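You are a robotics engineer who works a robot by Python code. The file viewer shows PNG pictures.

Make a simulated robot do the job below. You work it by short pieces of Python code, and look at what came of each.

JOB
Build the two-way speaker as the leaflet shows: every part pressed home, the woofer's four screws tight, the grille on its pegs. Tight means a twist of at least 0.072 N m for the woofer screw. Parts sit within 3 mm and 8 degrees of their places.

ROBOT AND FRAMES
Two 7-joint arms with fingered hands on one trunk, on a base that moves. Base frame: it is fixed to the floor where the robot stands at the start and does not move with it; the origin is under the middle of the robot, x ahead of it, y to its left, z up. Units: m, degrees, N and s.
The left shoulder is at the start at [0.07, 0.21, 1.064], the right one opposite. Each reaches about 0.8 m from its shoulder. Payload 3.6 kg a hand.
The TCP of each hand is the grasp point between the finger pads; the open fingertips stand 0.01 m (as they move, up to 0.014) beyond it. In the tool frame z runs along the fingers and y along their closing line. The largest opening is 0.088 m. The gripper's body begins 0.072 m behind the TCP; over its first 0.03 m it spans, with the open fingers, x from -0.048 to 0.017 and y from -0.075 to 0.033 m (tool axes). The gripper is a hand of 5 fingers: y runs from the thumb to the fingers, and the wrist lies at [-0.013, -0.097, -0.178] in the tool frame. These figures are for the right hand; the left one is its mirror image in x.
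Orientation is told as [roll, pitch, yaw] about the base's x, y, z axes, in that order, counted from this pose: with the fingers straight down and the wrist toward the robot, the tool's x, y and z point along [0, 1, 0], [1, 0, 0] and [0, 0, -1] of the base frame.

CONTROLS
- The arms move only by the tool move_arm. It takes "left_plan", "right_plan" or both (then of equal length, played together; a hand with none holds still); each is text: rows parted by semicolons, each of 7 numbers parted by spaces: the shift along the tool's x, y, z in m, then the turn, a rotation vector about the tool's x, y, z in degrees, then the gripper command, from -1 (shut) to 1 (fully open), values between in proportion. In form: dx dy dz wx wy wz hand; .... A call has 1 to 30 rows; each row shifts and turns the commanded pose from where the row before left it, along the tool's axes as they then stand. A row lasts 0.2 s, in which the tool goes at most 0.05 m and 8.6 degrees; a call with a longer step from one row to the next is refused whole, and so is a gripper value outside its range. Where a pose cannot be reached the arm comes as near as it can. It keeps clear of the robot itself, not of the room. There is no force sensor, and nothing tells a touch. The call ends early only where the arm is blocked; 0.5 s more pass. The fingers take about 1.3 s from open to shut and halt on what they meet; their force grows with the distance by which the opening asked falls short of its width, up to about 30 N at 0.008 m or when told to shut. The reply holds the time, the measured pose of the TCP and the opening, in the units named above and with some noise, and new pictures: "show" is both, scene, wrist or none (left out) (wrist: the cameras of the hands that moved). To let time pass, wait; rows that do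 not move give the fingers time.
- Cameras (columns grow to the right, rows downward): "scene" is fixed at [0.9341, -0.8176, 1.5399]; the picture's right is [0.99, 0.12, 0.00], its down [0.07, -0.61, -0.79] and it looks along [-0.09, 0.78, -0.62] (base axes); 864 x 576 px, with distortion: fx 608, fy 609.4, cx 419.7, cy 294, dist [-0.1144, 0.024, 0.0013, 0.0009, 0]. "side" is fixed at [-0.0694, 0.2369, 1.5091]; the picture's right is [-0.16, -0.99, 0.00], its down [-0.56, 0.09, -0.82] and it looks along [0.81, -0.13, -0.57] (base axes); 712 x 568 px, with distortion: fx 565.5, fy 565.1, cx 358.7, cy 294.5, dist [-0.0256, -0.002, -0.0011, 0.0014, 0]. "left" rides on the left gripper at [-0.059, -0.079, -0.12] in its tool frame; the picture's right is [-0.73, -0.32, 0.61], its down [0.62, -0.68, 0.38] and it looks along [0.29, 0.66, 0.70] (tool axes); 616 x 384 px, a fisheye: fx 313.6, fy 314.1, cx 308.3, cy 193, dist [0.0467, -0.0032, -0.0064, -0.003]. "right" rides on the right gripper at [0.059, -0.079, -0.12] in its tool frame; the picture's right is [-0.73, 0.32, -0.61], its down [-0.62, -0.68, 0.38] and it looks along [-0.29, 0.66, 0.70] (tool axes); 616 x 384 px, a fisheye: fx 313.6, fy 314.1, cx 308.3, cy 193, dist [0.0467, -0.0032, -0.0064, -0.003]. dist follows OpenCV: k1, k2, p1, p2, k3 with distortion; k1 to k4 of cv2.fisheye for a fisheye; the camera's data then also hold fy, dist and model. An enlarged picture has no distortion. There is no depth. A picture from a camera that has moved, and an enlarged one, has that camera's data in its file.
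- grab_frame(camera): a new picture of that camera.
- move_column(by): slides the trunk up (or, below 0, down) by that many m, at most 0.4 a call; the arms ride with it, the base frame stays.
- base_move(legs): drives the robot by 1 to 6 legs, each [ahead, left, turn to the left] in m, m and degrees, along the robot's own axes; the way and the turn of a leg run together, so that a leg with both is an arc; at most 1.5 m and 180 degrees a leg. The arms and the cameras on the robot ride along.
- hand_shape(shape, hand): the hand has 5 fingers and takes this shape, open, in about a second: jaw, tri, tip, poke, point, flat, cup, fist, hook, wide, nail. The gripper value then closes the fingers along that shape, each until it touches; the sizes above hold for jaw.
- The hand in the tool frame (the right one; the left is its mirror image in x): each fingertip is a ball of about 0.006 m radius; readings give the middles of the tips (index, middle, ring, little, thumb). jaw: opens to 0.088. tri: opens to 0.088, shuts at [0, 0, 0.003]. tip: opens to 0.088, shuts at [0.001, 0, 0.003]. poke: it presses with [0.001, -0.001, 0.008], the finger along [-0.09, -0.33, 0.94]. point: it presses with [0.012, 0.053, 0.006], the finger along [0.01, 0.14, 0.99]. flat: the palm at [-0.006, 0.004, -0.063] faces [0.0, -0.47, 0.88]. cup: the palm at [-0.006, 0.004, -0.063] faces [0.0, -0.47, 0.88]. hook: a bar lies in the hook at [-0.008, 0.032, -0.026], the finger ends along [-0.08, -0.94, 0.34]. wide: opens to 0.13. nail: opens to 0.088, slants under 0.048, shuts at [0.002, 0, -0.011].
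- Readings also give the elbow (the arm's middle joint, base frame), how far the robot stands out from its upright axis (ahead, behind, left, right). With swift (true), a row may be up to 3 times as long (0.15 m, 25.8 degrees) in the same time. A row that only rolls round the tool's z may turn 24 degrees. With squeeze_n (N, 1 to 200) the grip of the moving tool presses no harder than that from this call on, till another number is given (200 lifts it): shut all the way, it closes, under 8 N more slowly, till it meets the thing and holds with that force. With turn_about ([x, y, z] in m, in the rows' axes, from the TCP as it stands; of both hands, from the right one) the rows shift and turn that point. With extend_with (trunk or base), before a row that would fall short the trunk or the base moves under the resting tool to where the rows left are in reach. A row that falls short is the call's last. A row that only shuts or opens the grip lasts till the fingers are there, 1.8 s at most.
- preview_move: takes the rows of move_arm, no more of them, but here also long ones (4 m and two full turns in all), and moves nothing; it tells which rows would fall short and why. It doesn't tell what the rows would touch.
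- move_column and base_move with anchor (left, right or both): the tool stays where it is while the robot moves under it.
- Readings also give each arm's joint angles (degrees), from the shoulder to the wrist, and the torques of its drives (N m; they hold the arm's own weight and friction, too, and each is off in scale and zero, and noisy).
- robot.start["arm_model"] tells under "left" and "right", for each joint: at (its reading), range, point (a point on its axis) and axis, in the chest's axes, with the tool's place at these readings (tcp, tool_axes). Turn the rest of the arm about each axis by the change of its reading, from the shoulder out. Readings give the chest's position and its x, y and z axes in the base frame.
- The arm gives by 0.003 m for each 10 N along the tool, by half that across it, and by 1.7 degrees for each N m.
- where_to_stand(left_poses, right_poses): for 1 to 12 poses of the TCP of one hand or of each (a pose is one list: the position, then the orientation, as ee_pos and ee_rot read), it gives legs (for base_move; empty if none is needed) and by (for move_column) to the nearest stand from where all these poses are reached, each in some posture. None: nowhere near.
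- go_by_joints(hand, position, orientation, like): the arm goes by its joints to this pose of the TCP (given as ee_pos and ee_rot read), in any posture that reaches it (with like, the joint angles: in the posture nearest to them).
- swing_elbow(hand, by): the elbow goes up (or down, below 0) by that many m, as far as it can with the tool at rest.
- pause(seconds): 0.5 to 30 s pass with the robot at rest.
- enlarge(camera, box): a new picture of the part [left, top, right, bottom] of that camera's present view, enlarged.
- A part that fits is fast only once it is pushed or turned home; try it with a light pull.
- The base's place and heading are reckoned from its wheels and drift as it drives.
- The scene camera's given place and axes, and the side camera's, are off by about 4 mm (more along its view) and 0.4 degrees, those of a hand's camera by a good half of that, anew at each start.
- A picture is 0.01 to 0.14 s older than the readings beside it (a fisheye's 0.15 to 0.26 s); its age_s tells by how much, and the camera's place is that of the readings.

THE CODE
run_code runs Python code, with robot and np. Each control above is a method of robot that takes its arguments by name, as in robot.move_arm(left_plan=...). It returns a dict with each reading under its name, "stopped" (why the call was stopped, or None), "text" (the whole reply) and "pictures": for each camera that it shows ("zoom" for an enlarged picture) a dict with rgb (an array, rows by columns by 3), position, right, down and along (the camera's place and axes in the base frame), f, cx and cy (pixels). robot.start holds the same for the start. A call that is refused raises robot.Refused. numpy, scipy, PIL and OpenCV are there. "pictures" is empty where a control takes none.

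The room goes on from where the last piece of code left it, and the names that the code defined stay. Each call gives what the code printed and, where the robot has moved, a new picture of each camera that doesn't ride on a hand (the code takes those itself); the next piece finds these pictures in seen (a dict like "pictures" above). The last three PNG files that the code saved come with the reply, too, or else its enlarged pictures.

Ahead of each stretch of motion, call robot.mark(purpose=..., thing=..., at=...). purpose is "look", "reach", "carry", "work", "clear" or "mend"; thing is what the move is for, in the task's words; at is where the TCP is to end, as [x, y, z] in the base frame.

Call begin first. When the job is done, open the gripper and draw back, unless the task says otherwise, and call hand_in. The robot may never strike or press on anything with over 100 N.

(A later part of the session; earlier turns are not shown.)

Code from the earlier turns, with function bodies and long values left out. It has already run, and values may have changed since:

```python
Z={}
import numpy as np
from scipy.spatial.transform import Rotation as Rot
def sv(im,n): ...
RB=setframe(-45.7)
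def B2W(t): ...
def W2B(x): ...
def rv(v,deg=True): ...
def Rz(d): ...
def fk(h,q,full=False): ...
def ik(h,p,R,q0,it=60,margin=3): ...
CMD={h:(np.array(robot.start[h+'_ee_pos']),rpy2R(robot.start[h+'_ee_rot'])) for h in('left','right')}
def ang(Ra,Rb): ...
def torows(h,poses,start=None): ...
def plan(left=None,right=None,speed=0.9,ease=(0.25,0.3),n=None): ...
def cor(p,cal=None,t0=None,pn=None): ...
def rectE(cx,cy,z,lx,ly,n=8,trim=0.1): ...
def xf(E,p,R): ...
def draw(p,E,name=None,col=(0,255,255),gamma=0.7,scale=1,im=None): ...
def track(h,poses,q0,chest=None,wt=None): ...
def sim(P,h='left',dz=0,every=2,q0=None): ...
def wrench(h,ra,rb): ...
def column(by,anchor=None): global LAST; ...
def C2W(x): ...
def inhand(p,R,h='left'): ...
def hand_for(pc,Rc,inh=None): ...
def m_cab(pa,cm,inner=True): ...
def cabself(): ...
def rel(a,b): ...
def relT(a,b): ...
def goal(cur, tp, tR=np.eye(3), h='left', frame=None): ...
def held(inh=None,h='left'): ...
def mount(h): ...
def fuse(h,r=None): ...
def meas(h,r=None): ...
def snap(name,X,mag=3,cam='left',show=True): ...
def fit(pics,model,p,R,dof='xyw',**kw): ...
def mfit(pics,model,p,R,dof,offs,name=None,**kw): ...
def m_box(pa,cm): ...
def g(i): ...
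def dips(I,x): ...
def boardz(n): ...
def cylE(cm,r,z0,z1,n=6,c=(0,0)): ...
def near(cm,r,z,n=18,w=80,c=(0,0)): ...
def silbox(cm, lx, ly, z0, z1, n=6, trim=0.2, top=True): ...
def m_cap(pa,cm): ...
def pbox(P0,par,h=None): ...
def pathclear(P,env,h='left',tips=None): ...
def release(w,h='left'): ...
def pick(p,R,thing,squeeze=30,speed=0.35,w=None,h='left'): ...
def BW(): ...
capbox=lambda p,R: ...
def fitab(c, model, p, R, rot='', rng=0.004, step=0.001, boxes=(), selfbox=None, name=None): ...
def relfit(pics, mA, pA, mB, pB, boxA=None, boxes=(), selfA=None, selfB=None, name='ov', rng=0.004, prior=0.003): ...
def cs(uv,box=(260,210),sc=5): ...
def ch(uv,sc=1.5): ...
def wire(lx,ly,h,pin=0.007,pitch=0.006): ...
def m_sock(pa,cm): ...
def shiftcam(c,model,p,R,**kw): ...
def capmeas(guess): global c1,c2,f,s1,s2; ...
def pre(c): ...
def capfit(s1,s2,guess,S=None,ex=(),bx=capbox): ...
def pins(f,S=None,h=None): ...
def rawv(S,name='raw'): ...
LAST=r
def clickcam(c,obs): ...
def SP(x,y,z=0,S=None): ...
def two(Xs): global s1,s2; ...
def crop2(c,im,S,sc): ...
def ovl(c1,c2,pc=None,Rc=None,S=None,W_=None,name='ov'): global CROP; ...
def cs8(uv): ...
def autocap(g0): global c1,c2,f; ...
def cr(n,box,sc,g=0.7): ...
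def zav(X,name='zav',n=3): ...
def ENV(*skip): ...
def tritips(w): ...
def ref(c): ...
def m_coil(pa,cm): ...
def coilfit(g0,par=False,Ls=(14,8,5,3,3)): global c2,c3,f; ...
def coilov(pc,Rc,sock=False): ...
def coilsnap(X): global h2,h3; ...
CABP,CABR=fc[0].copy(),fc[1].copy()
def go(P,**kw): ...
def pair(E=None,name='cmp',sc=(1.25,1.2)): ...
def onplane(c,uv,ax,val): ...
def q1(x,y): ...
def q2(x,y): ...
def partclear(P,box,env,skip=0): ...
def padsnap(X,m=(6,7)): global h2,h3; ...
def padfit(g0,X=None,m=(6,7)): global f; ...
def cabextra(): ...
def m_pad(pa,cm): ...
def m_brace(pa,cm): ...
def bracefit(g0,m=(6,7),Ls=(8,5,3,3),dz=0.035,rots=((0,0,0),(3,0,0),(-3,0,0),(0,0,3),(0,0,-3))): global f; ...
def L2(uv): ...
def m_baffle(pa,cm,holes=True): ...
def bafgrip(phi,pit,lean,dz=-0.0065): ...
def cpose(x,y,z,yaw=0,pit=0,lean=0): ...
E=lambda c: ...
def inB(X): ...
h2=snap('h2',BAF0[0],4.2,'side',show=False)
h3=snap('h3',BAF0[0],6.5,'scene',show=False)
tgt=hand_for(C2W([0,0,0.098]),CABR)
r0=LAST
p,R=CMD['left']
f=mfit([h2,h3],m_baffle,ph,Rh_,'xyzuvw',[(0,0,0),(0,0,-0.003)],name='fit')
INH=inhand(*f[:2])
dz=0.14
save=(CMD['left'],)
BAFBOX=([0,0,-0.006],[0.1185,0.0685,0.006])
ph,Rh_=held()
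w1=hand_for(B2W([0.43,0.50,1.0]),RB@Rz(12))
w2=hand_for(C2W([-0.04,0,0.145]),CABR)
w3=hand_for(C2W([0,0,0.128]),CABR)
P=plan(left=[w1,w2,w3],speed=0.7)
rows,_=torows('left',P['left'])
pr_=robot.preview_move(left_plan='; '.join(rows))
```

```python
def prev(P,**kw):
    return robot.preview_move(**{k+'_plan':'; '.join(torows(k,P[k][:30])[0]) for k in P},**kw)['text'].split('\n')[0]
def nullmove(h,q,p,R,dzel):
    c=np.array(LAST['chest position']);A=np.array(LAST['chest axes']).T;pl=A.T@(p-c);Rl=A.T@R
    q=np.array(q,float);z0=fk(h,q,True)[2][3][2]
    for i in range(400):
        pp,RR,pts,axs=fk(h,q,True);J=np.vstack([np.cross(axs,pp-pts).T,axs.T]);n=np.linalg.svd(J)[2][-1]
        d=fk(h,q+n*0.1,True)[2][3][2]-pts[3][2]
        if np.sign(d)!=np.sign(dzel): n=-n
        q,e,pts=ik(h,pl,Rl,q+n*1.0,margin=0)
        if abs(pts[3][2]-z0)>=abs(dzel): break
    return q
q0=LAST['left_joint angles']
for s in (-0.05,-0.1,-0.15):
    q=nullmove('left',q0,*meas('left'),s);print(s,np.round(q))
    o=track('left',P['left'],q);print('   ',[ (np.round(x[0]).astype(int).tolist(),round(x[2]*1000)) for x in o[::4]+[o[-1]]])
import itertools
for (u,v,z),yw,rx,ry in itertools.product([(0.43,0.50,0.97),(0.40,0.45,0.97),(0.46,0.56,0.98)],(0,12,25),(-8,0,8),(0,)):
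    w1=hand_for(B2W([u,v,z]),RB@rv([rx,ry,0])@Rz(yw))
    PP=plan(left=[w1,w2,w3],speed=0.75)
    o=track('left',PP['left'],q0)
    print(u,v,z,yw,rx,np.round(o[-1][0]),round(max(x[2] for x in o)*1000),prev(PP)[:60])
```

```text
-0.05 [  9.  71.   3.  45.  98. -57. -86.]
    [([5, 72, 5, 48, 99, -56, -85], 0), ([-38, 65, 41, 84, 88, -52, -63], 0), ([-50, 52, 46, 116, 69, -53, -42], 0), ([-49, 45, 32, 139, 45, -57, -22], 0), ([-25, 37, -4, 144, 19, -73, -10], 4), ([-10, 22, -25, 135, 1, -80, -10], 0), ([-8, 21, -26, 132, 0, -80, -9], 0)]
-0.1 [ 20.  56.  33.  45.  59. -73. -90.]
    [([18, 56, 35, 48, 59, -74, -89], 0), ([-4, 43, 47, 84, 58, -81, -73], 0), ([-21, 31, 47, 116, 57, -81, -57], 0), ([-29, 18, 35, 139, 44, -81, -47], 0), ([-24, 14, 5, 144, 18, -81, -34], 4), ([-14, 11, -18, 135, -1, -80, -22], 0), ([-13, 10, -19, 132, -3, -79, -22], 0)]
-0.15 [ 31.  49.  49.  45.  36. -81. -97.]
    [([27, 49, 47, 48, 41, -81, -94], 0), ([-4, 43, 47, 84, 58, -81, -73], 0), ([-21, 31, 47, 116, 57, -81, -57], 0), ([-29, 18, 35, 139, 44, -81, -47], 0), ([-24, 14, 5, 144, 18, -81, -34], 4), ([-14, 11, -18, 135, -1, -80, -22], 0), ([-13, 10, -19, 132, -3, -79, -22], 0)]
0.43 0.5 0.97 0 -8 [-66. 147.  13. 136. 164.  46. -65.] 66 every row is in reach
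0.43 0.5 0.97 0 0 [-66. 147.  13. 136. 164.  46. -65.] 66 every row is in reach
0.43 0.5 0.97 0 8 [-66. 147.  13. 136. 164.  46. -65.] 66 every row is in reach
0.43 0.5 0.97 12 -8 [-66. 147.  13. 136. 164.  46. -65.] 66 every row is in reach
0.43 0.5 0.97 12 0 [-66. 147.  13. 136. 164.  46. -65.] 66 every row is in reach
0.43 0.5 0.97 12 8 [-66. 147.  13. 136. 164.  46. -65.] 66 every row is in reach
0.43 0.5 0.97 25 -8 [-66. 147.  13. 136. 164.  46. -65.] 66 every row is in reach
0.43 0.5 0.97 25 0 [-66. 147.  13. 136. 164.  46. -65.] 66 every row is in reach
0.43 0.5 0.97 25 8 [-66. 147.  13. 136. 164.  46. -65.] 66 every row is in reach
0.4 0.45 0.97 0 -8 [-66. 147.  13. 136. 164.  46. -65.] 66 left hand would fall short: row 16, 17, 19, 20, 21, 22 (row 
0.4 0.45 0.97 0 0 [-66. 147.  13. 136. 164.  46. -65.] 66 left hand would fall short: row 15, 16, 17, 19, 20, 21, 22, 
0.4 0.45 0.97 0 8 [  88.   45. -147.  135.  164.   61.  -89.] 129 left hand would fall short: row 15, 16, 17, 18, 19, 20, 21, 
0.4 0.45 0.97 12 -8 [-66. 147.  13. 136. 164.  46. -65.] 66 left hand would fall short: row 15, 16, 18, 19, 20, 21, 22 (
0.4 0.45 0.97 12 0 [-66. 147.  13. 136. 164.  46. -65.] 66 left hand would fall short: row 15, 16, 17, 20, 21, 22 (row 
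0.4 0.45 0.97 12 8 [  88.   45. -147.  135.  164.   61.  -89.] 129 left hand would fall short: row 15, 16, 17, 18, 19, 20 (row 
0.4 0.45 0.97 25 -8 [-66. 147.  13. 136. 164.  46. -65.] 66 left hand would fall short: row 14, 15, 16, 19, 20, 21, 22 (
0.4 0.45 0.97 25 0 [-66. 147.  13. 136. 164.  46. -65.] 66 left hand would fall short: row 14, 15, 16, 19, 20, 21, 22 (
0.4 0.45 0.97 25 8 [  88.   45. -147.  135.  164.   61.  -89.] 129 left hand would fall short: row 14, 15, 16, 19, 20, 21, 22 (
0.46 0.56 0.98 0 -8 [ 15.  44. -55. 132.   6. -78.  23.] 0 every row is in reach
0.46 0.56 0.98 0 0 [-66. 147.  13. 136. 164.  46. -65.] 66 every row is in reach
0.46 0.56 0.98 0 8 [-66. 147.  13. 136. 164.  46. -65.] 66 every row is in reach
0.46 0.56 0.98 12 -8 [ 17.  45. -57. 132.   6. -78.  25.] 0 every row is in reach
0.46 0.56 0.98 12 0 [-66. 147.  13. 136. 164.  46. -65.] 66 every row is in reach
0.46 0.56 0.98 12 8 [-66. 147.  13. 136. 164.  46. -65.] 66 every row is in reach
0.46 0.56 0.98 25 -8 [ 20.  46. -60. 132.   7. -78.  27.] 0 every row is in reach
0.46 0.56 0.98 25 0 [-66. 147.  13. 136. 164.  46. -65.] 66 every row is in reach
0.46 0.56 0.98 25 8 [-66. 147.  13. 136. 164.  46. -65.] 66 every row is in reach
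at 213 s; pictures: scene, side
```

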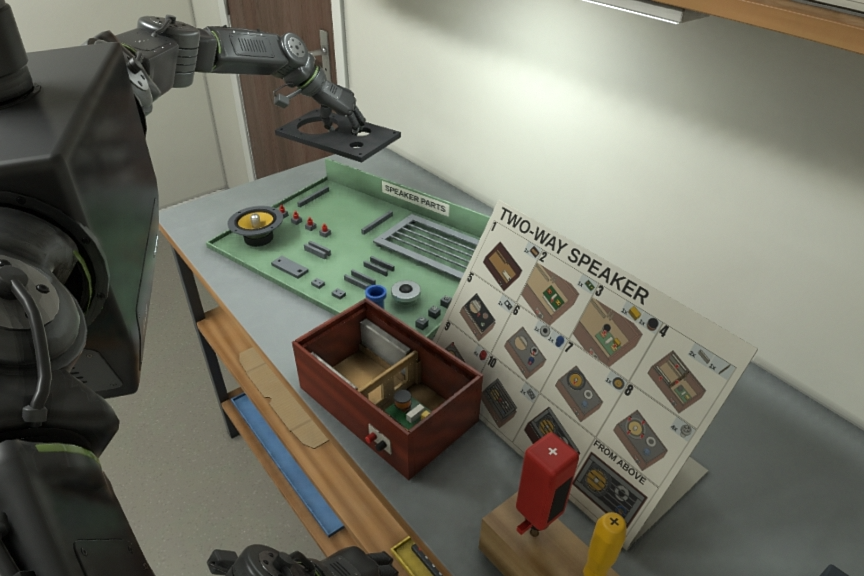

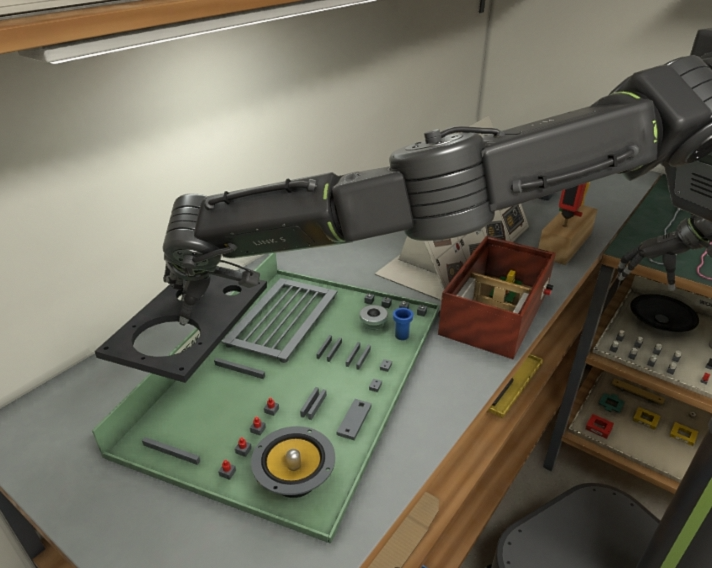

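```python
res=[]
for (u,v,z),yw,rx,ry in itertools.product([(0.46,0.56,0.98),(0.45,0.59,0.97),(0.42,0.61,0.965),(0.47,0.57,0.96)],(8,18),(-6,-3),(0,4,-4)):
    w1=hand_for(B2W([u,v,z]),RB@rv([rx,ry,0])@Rz(yw))
    w2=hand_for(C2W([-0.05,0.012,0.14]),CABR@rv([rx/3,0,0]))
    PP=plan(left=[w1,w2,w3],speed=0.7)
    o=track('left',PP['left'],q0);Q=np.array([x[0] for x in o])
    pc=partclear(PP,BAFBOX,{k:v_ for k,v_ in ENV().items() if k in('leaflet','wedge','port')})[0]
    if max(x[2] for x in o)<0.001: print(u,v,z,yw,rx,ry,np.round(o[-1][0]),'minq6',round(np.abs(Q[:,5]).min()),'maxdq',np.abs(np.diff(Q,axis=0)).max().round(),'q4',Q[:,3].max().round(),pc,partclear(PP,BAFBOX,ENV())[0],prev(PP)[:30])
```

```text
0.46 0.56 0.98 8 -6 0 [ 15.  43. -54. 132.   6. -78.  22.] minq6 15 maxdq 23.0 q4 138.0 (24.5, 'leaflet', 14) (17.4, 'backrim', 21) every row is in reach
0.46 0.56 0.98 8 -6 4 [ 16.  44. -56. 132.   6. -78.  24.] minq6 20 maxdq 16.0 q4 138.0 (22.7, 'leaflet', 14) (17.4, 'backrim', 21) every row is in reach
0.46 0.56 0.98 8 -3 4 [ 16.  44. -56. 132.   6. -78.  24.] minq6 12 maxdq 26.0 q4 138.0 (23.7, 'leaflet', 14) (17.4, 'backrim', 21) every row is in reach
0.46 0.56 0.98 18 -6 0 [ 18.  45. -58. 132.   6. -78.  25.] minq6 15 maxdq 21.0 q4 138.0 (19.9, 'leaflet', 14) (17.4, 'backrim', 21) every row is in reach
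0.46 0.56 0.98 18 -6 4 [ 18.  45. -58. 132.   6. -78.  26.] minq6 19 maxdq 19.0 q4 138.0 (18.9, 'leaflet', 14) (17.4, 'backrim', 21) every row is in reach
0.46 0.56 0.98 18 -3 4 [ 19.  46. -60. 132.   7. -78.  27.] minq6 13 maxdq 25.0 q4 138.0 (19.8, 'leaflet', 14) (17.4, 'backrim', 21) every row is in reach
0.45 0.59 0.97 8 -6 0 [ 20.  46. -60. 132.   7. -78.  27.] minq6 23 maxdq 14.0 q4 138.0 (12.9, 'leaflet', 14) (12.9, 'leaflet', 14) every row is in reach
0.45 0.59 0.97 8 -6 4 [ 20.  46. -60. 132.   7. -78.  27.] minq6 26 maxdq 12.0 q4 138.0 (11.1, 'leaflet', 14) (11.1, 'leaflet', 14) every row is in reach
0.45 0.59 0.97 8 -6 -4 [ 19.  46. -59. 132.   7. -78.  26.] minq6 19 maxdq 18.0 q4 138.0 (14.9, 'leaflet', 14) (14.9, 'leaflet', 14) every row is in reach
0.45 0.59 0.97 8 -3 0 [ 19.  46. -59. 132.   7. -78.  26.] minq6 18 maxdq 18.0 q4 138.0 (13.9, 'leaflet', 14) (13.9, 'leaflet', 14) every row is in reach
0.45 0.59 0.97 8 -3 4 [ 19.  46. -60. 132.   7. -78.  27.] minq6 21 maxdq 15.0 q4 138.0 (12.2, 'leaflet', 14) (12.2, 'leaflet', 14) every row is in reach
0.45 0.59 0.97 8 -3 -4 [ 18.  45. -58. 132.   6. -78.  25.] minq6 14 maxdq 23.0 q4 138.0 (15.8, 'leaflet', 14) (15.8, 'leaflet', 14) every row is in reach
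0.45 0.59 0.97 18 -6 0 [ 21.  46. -61. 132.   7. -78.  28.] minq6 23 maxdq 16.0 q4 138.0 (9.1, 'leaflet', 14) (9.1, 'leaflet', 14) every row is in reach
0.45 0.59 0.97 18 -6 4 [ 21.  47. -62. 132.   7. -78.  28.] minq6 25 maxdq 16.0 q4 138.0 (8.7, 'leaflet', 14) (8.7, 'leaflet', 14) every row is in reach
0.45 0.59 0.97 18 -6 -4 [ 21.  46. -61. 132.   7. -78.  28.] minq6 20 maxdq 17.0 q4 138.0 (10.1, 'leaflet', 14) (10.1, 'leaflet', 14) every row is in reach
0.45 0.59 0.97 18 -3 0 [ 21.  46. -61. 132.   7. -78.  28.] minq6 19 maxdq 20.0 q4 138.0 (9.9, 'leaflet', 14) (9.9, 'leaflet', 14) every row is in reach
0.45 0.59 0.97 18 -3 4 [ 21.  46. -61. 132.   7. -78.  28.] minq6 21 maxdq 19.0 q4 138.0 (9.2, 'leaflet', 14) (9.2, 'leaflet', 14) every row is in reach
0.45 0.59 0.97 18 -3 -4 [ 21.  46. -61. 132.   7. -78.  28.] minq6 15 maxdq 23.0 q4 138.0 (11.0, 'leaflet', 14) (11.0, 'leaflet', 14) every row is in reach
0.42 0.61 0.965 8 -6 0 [ 21.  47. -62. 132.   7. -78.  28.] minq6 24 maxdq 15.0 q4 138.0 (12.3, 'leaflet', 14) (12.3, 'leaflet', 14) every row is in reach
0.42 0.61 0.965 8 -6 4 [ 22.  47. -62. 132.   7. -78.  28.] minq6 27 maxdq 13.0 q4 138.0 (10.8, 'leaflet', 14) (10.8, 'leaflet', 14) every row is in reach
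0.42 0.61 0.965 8 -6 -4 [ 21.  46. -61. 132.   7. -78.  28.] minq6 20 maxdq 19.0 q4 138.0 (14.0, 'leaflet', 14) (14.0, 'leaflet', 14) every row is in reach
0.42 0.61 0.965 8 -3 0 [ 21.  46. -61. 132.   7. -78.  28.] minq6 19 maxdq 18.0 q4 138.0 (13.2, 'leaflet', 14) (13.2, 'leaflet', 14) every row is in reach
0.42 0.61 0.965 8 -3 4 [ 21.  46. -61. 132.   7. -78.  28.] minq6 22 maxdq 15.0 q4 138.0 (11.8, 'leaflet', 14) (11.8, 'leaflet', 14) every row is in reach
0.42 0.61 0.965 8 -3 -4 [ 20.  46. -60. 132.   7. -78.  27.] minq6 15 maxdq 23.0 q4 138.0 (14.8, 'leaflet', 14) (14.8, 'leaflet', 14) every row is in reach
0.42 0.61 0.965 18 -6 0 [ 22.  47. -63. 132.   7. -77.  29.] minq6 24 maxdq 15.0 q4 138.0 (9.4, 'leaflet', 14) (9.4, 'leaflet', 14) every row is in reach
0.42 0.61 0.965 18 -6 4 [ 22.  47. -63. 132.   7. -77.  29.] minq6 26 maxdq 15.0 q4 138.0 (9.0, 'leaflet', 14) (9.0, 'leaflet', 14) every row is in reach
0.42 0.61 0.965 18 -6 -4 [ 22.  47. -63. 132.   7. -77.  29.] minq6 21 maxdq 17.0 q4 138.0 (10.4, 'leaflet', 14) (10.4, 'leaflet', 14) every row is in reach
0.42 0.61 0.965 18 -3 0 [ 22.  47. -62. 132.   7. -78.  29.] minq6 19 maxdq 19.0 q4 138.0 (10.2, 'leaflet', 14) (10.2, 'leaflet', 14) every row is in reach
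0.42 0.61 0.965 18 -3 4 [ 22.  47. -62. 132.   7. -78.  28.] minq6 22 maxdq 18.0 q4 138.0 (9.5, 'leaflet', 14) (9.5, 'leaflet', 14) every row is in reach
0.42 0.61 0.965 18 -3 -4 [ 22.  47. -62. 132.   7. -78.  29.] minq6 16 maxdq 22.0 q4 138.0 (11.2, 'leaflet', 14) (11.2, 'leaflet', 14) every row is in reach
0.47 0.57 0.96 8 -6 0 [ 19.  46. -59. 132.   7. -78.  26.] minq6 20 maxdq 16.0 q4 137.0 (11.8, 'leaflet', 14) (11.8, 'leaflet', 14) every row is in reach
0.47 0.57 0.96 8 -6 4 [ 20.  46. -60. 132.   7. -78.  27.] minq6 23 maxdq 14.0 q4 138.0 (10.0, 'leaflet', 14) (10.0, 'leaflet', 14) every row is in reach
0.47 0.57 0.96 8 -6 -4 [ 18.  45. -58. 132.   6. -78.  25.] minq6 16 maxdq 20.0 q4 138.0 (13.9, 'leaflet', 14) (13.9, 'leaflet', 14) every row is in reach
0.47 0.57 0.96 8 -3 0 [ 18.  45. -58. 132.   6. -78.  26.] minq6 15 maxdq 20.0 q4 138.0 (12.8, 'leaflet', 14) (12.8, 'leaflet', 14) every row is in reach
0.47 0.57 0.96 8 -3 4 [ 19.  46. -59. 132.   7. -78.  26.] minq6 18 maxdq 17.0 q4 138.0 (11.0, 'leaflet', 14) (11.0, 'leaflet', 14) every row is in reach
0.47 0.57 0.96 8 -3 -4 [ 17.  45. -57. 132.   6. -78.  25.] minq6 11 maxdq 28.0 q4 138.0 (14.9, 'leaflet', 14) (14.9, 'leaflet', 14) every row is in reach
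0.47 0.57 0.96 18 -6 0 [ 21.  46. -61. 132.   7. -78.  28.] minq6 20 maxdq 18.0 q4 137.0 (10.1, 'leaflet', 14) (10.1, 'leaflet', 14) every row is in reach
0.47 0.57 0.96 18 -6 4 [ 21.  46. -61. 132.   7. -78.  28.] minq6 23 maxdq 17.0 q4 138.0 (10.4, 'leaflet', 14) (10.4, 'leaflet', 14) every row is in reach
0.47 0.57 0.96 18 -6 -4 [ 20.  46. -61. 132.   7. -78.  27.] minq6 17 maxdq 20.0 q4 138.0 (10.4, 'leaflet', 14) (10.4, 'leaflet', 14) every row is in reach
0.47 0.57 0.96 18 -3 0 [ 21.  46. -61. 132.   7. -78.  28.] minq6 16 maxdq 23.0 q4 138.0 (10.5, 'leaflet', 14) (10.5, 'leaflet', 14) every row is in reach
0.47 0.57 0.96 18 -3 4 [ 21.  46. -61. 132.   7. -78.  28.] minq6 18 maxdq 21.0 q4 138.0 (10.4, 'leaflet', 14) (10.4, 'leaflet', 14) every row is in reach
0.47 0.57 0.96 18 -3 -4 [ 21.  46. -61. 132.   7. -78.  28.] minq6 12 maxdq 28.0 q4 138.0 (11.1, 'leaflet', 14) (11.1, 'leaflet', 14) every row is in reach
at 213 s; pictures: scene, side
```

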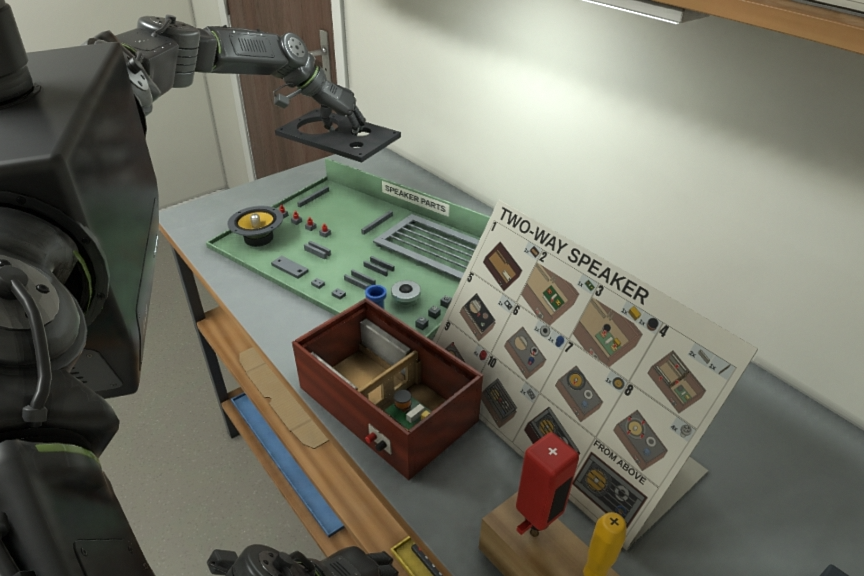

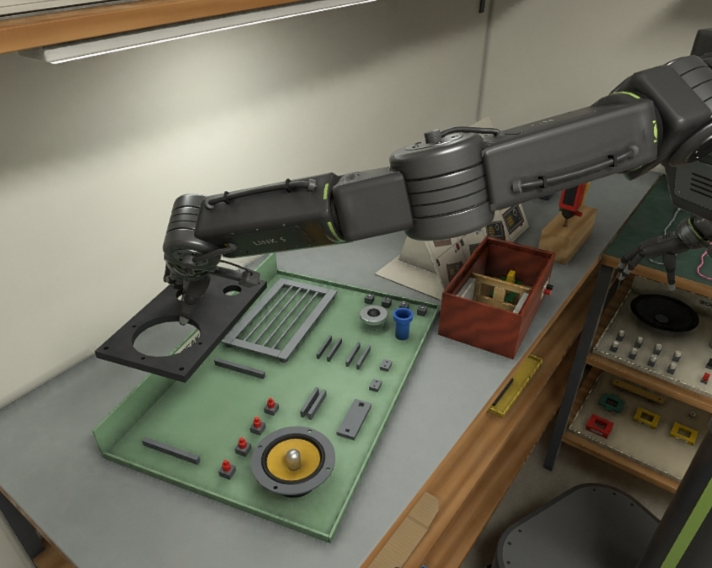

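```python
w1=hand_for(B2W([0.45,0.56,0.98]),RB@rv([-6,4,0])@Rz(8))
w2=hand_for(C2W([-0.075,0.002,0.145]),CABR@rv([-2,1,0]))
w3=hand_for(C2W([0,0,0.126]),CABR)
P=plan(left=[w1,w2,w3],speed=0.62)
o=track('left',P['left'],q0);Q=np.array([x[0] for x in o]);print(len(Q),np.round(o[-1][0]),np.abs(Q[:,5]).min(),np.abs(np.diff(Q,axis=0)).max(),max(x[2] for x in o))
pc=partclear(P,BAFBOX,{k:v_ for k,v_ in ENV().items() if k in('leaflet','wedge','port')});print(pc,partclear(P,BAFBOX,ENV()))
if pc[0][0]>20 and max(x[2] for x in o)<0.002 and np.abs(Q[:,5]).min()>14:
    r=go(P)
    ph,Rh_=held()
    padsnap(C2W([0,0,0.1]),(3.5,3.2))
    f=mfit([h2,h3],m_baffle,ph,Rh_,'xyzuvw',[(0,0,0),(0,0,-0.003)],name='fit')
    print(W2B(f[0]-ph),ang(f[1],Rh_))
    cur=relT(f[:2],(CABP,CABR));print(cur[0],Rot.from_matrix(cur[1]).as_euler('xyz',degrees=True))
```

```text
25 [ 18.  45. -58. 132.   6. -78.  25.] 20.156886820145285 14.487762145542888 0.00019897573587740572
[(36.0, 'leaflet', 16), (38.3, 'leaflet', 16)] [(15.4, 'backrim', 24), (15.4, 'frontrim', 24)]
left B [0.7076 0.4645 0.9429] err mm [ 0.9  2.7 -2.2] rot err [ 0.12  0.11 -0.08] w 0.0325 q [15.9, 44.7, -55.9, 132.0, 5.7, -77.1, 23.7] elbow [0.36 0.36 1.1 ]
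t 219.2 chest z 1.319 stopped None
scores [0.93 0.93] B [0.7004 0.4547 0.9452] rot [0.9  1.37 8.53] par [] n [9, 157] med|r| 0.15 in 0.99 sd [0.08 0.34 0.36 2.19 1.69 1.16]
[ 0.0017 -0.0006  0.0012] 1.9666778421349522
[0.0028 0.0018 0.125 ] [0.8996 1.3733 1.2128]
at 219 s; pictures: scene, side, fit.png
```

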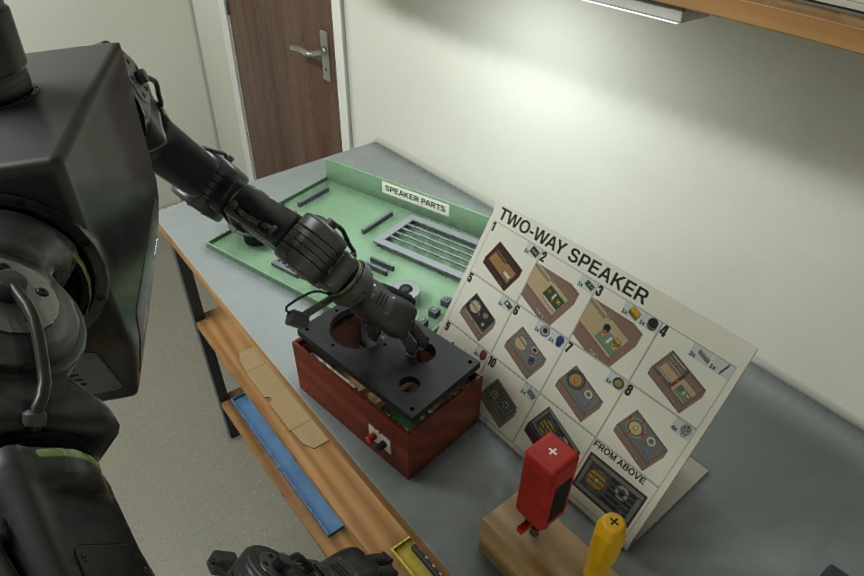

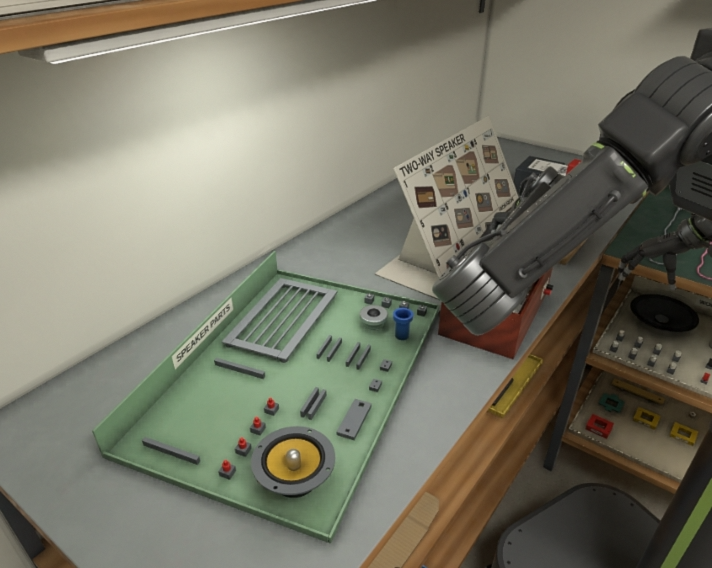

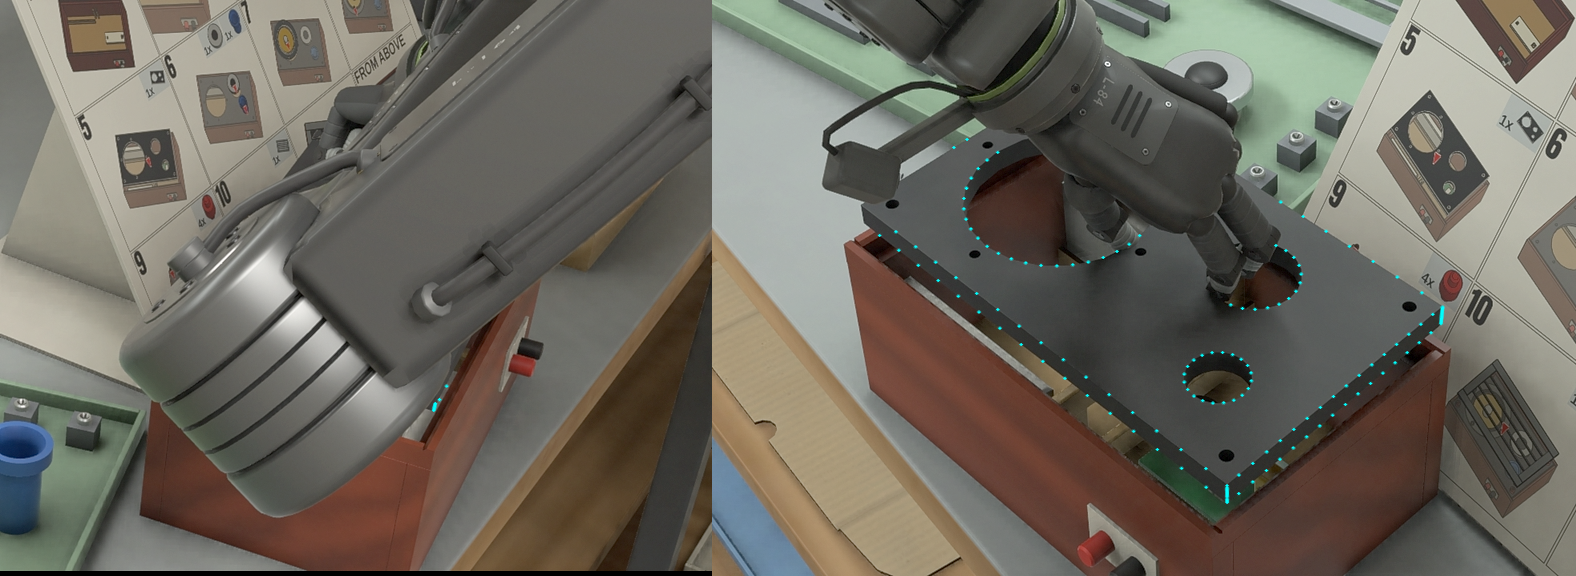

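```python
h1=snap('h1',C2W([0,-0.03,0.11]),1.0,'left',show=False)
c=Z['h1_full']
E=np.vstack([xf(m_baffle([],(c['position']-f[0])@f[1]),*f[:2])])
sv(draw(cor(c) if 'cor' in globals() else c,E,scale=2.5),'hc.png')
```

```text
at 219 s; pictures: hc.png
```

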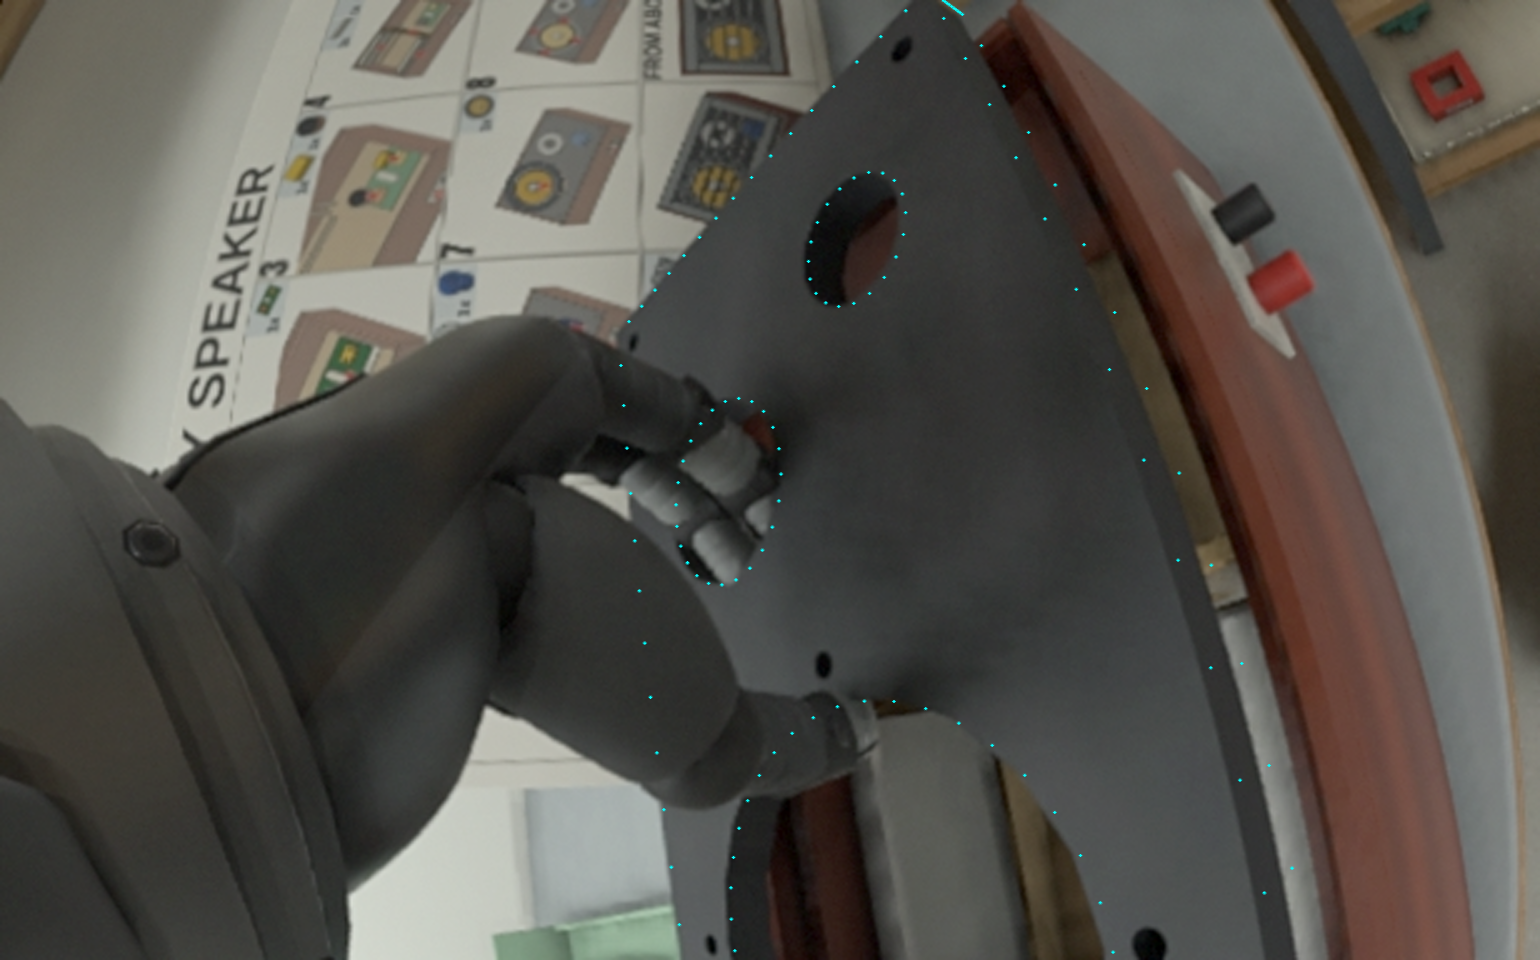

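```python
fc=fit([h3],lambda pa,cm:m_cab(pa,cm,False),CABP,CABR,'xyw',Ls=(4,3,3),selfbox=cabself(),boxes=[(f[0]+f[1]@[0,0,-0.006],f[1],np.array([0.1185,0.0685,0.006]))])
print(relT(fc,(CABP,CABR))[0])
tg=goal(cur,[-0.0003,-0.0003,0.1147])
P=plan(left=[tg],n=4);r=go(P)
INH=inhand(*f[:2]) if 0 else INH
def meas_baf(guess,show=True):
    global f,cur,hf
    padsnap(C2W([0,0,0.1]),(3.5,3.3))
    f=mfit([h3],m_baffle,guess[0],guess[1],'xyzuvw',[(0,0,0),(0,0,-0.002)],Ls=(6,4,3,3))
    cur=relT(f[:2],(CABP,CABR));print('scene',cur[0],Rot.from_matrix(cur[1]).as_euler('xyz',degrees=True))
    h1=snap('h1',C2W([0,-0.03,0.11]),1.0,'left',show=False);hf=cor(Z['h1_full']);hf['sph']=h1['sph']
    fh=fit([hf],m_baffle,f[0],f[1],'xyzuvw',Ls=(5,3,2,2))
    ch_=relT(fh[:2],(CABP,CABR));print('hand',ch_[0],Rot.from_matrix(ch_[1]).as_euler('xyz',degrees=True))
    E=np.vstack([xf(m_baffle([],(h3['position']-f[0])@f[1]),*f[:2]),xf(rectE(0,0,0.0993,0.25,0.15,22),CABP,CABR)])
    sv(draw(h3,E,scale=2),'fit.png')
    return fh
fh=meas_baf((C2W([0,0,0.1147]),CABR))
```

```text
B [0.6978 0.4523 0.8202] rot [0.   0.   7.32] par [] n [76] med|r| 0.14 in 0.99 sd [0.09 0.1  1.13]
[-0.0001 -0.0002  0.    ]
left B [0.7052 0.4607 0.9323] err mm [ 1.1  1.7 -2.6] rot err [-0.04 -0.    0.17] w 0.0326 q [14.1, 46.3, -55.7, 131.3, 5.8, -72.5, 24.2] elbow [0.36 0.35 1.1 ]
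t 220.5 chest z 1.319 stopped None
scores [0.91 0.91] B [0.6971 0.4514 0.9344] rot [ 0.11 -0.44  8.12] par [] n [153] med|r| 0.13 in 0.96 sd [0.09 0.53 0.53 2.34 1.64 1.24]
scene [-0.0009 -0.001   0.1142] [ 0.1121 -0.4412  0.807 ]
B [0.6983 0.4519 0.9348] rot [ 0.02 -0.44  8.1 ] par [] n [93] med|r| 0.20 in 0.95 sd [0.31 0.17 0.29 2.55 3.62 1.93]
hand [ 0.0003 -0.0006  0.1146] [ 0.0187 -0.4441  0.7905]
at 221 s; pictures: scene, side, fit.png
```

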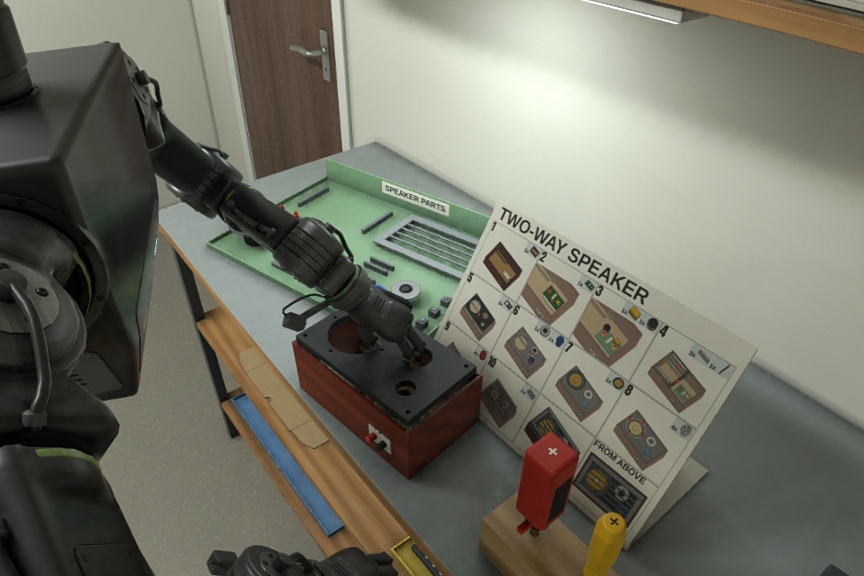

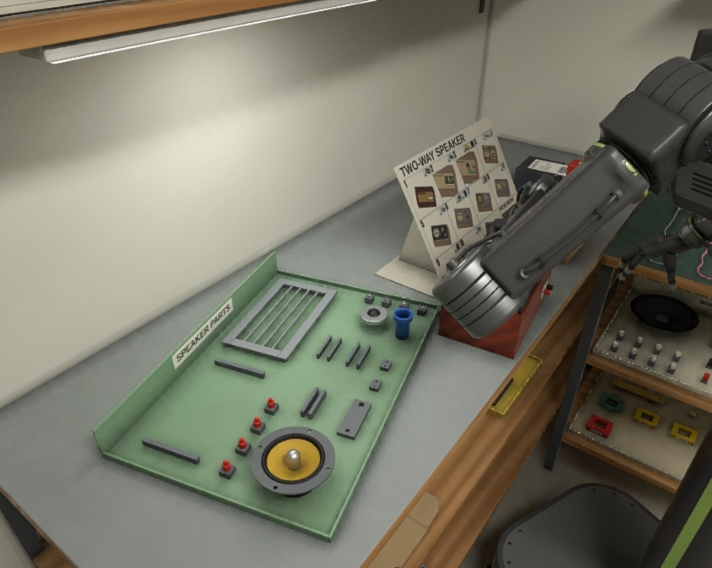

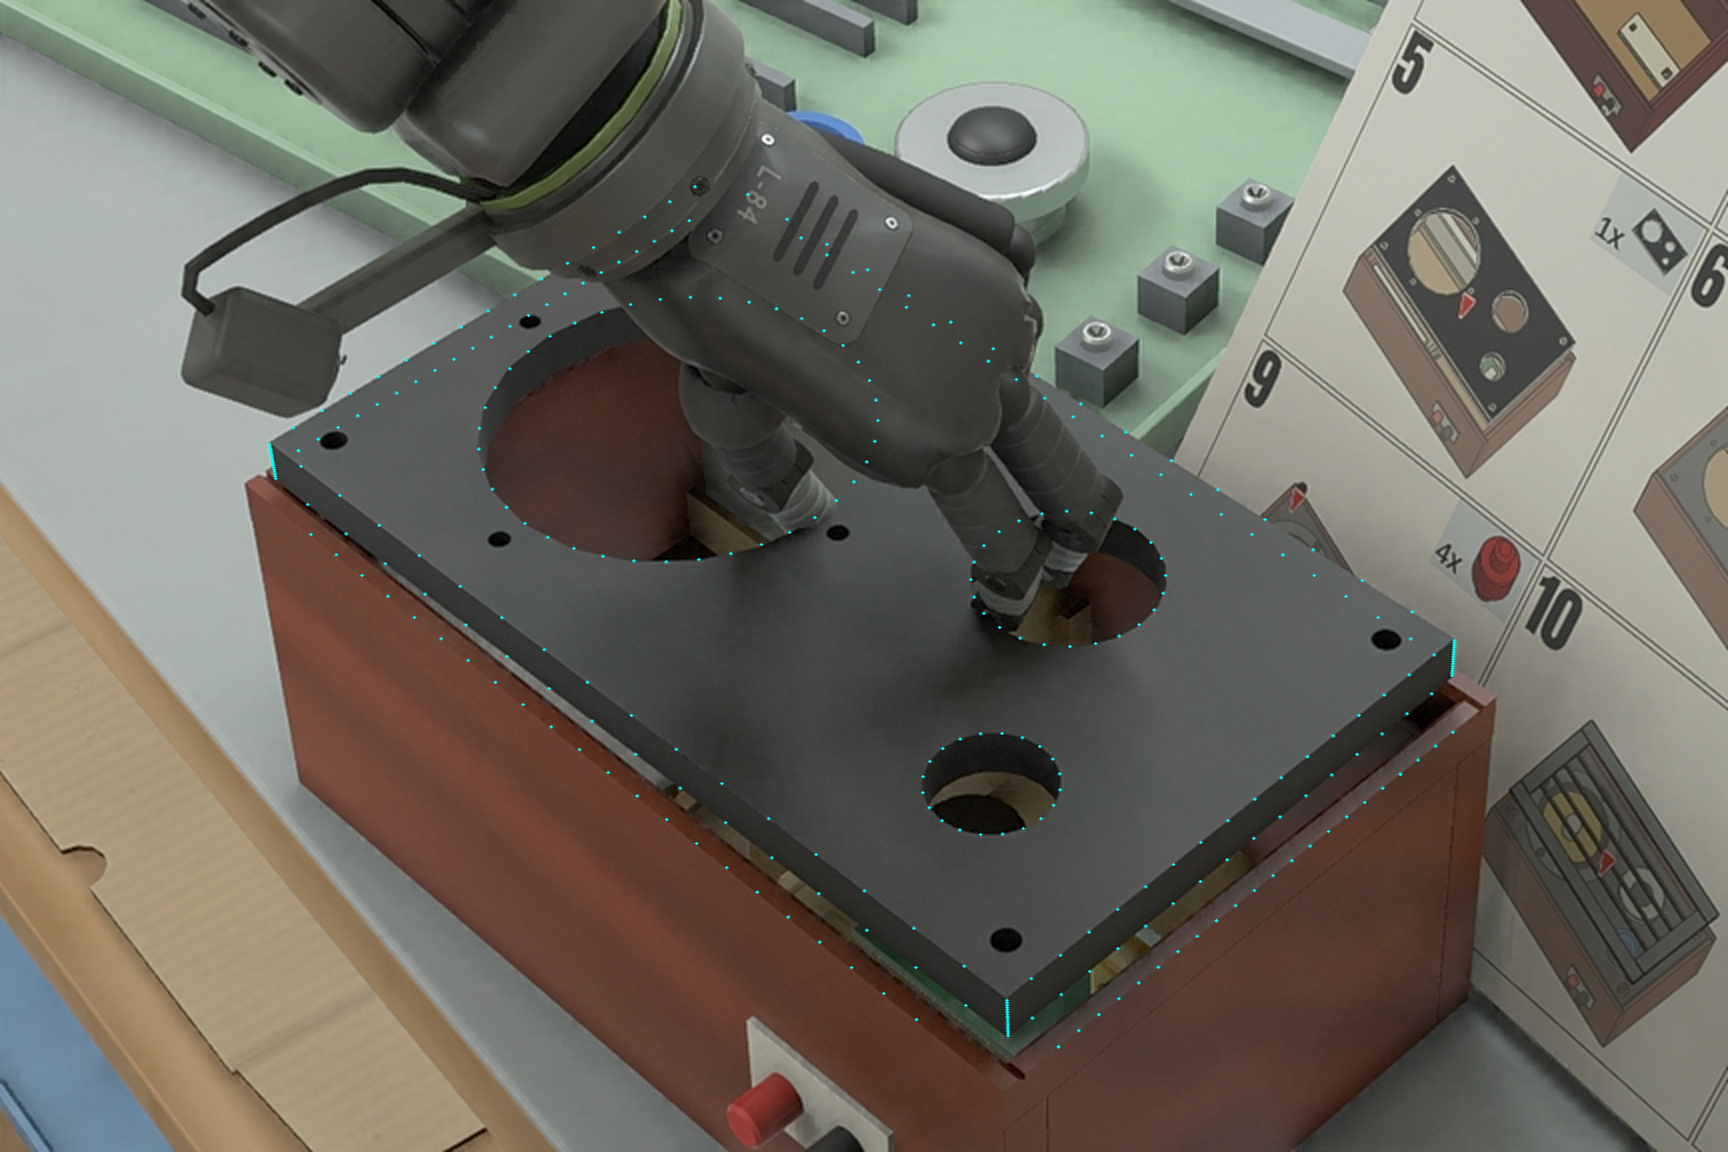

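```python
r0=LAST
cur=(np.array([-0.0008,-0.0007,0.1144]),cur[1])
a=goal(cur,[0,0,0.1118]);b=goal(cur,[0,0,0.1045])
P=plan(left=[a,b],n=7);r=go(P)
print(wrench('left',r0,LAST))
fh=meas_baf((C2W([0,0,0.1045]),CABR))
```

```text
left B [0.7062 0.4626 0.9236] err mm [ 1.3  2.9 -1.2] rot err [0.14 0.4  0.34] w 0.0327 q [14.1, 45.7, -56.4, 129.4, 5.4, -71.5, 23.5] elbow [0.36 0.35 1.1 ]
t 222.2 chest z 1.319 stopped None
(array([-0.941 ,  1.0347, -0.1501]), array([-0.2403, -0.2075, -0.177 ]))
scores [0.71 0.71] B [0.6983 0.4515 0.9254] rot [2.29 0.77 7.42] par [] n [143] med|r| 0.23 in 0.83 sd [0.12 0.66 0.67 3.13 2.02 1.47]
scene [ 0.0003 -0.001   0.1052] [2.2863 0.77   0.1116]
B [0.6991 0.4537 0.9254] rot [ 3.42 -0.19  7.12] par [] n [94] med|r| 0.42 in 0.95 sd [0.37 0.2  0.35 3.2  4.7  2.85]
hand [0.0013 0.001  0.1052] [ 3.4161 -0.1917 -0.1927]
at 222 s; pictures: scene, side, fit.png
```

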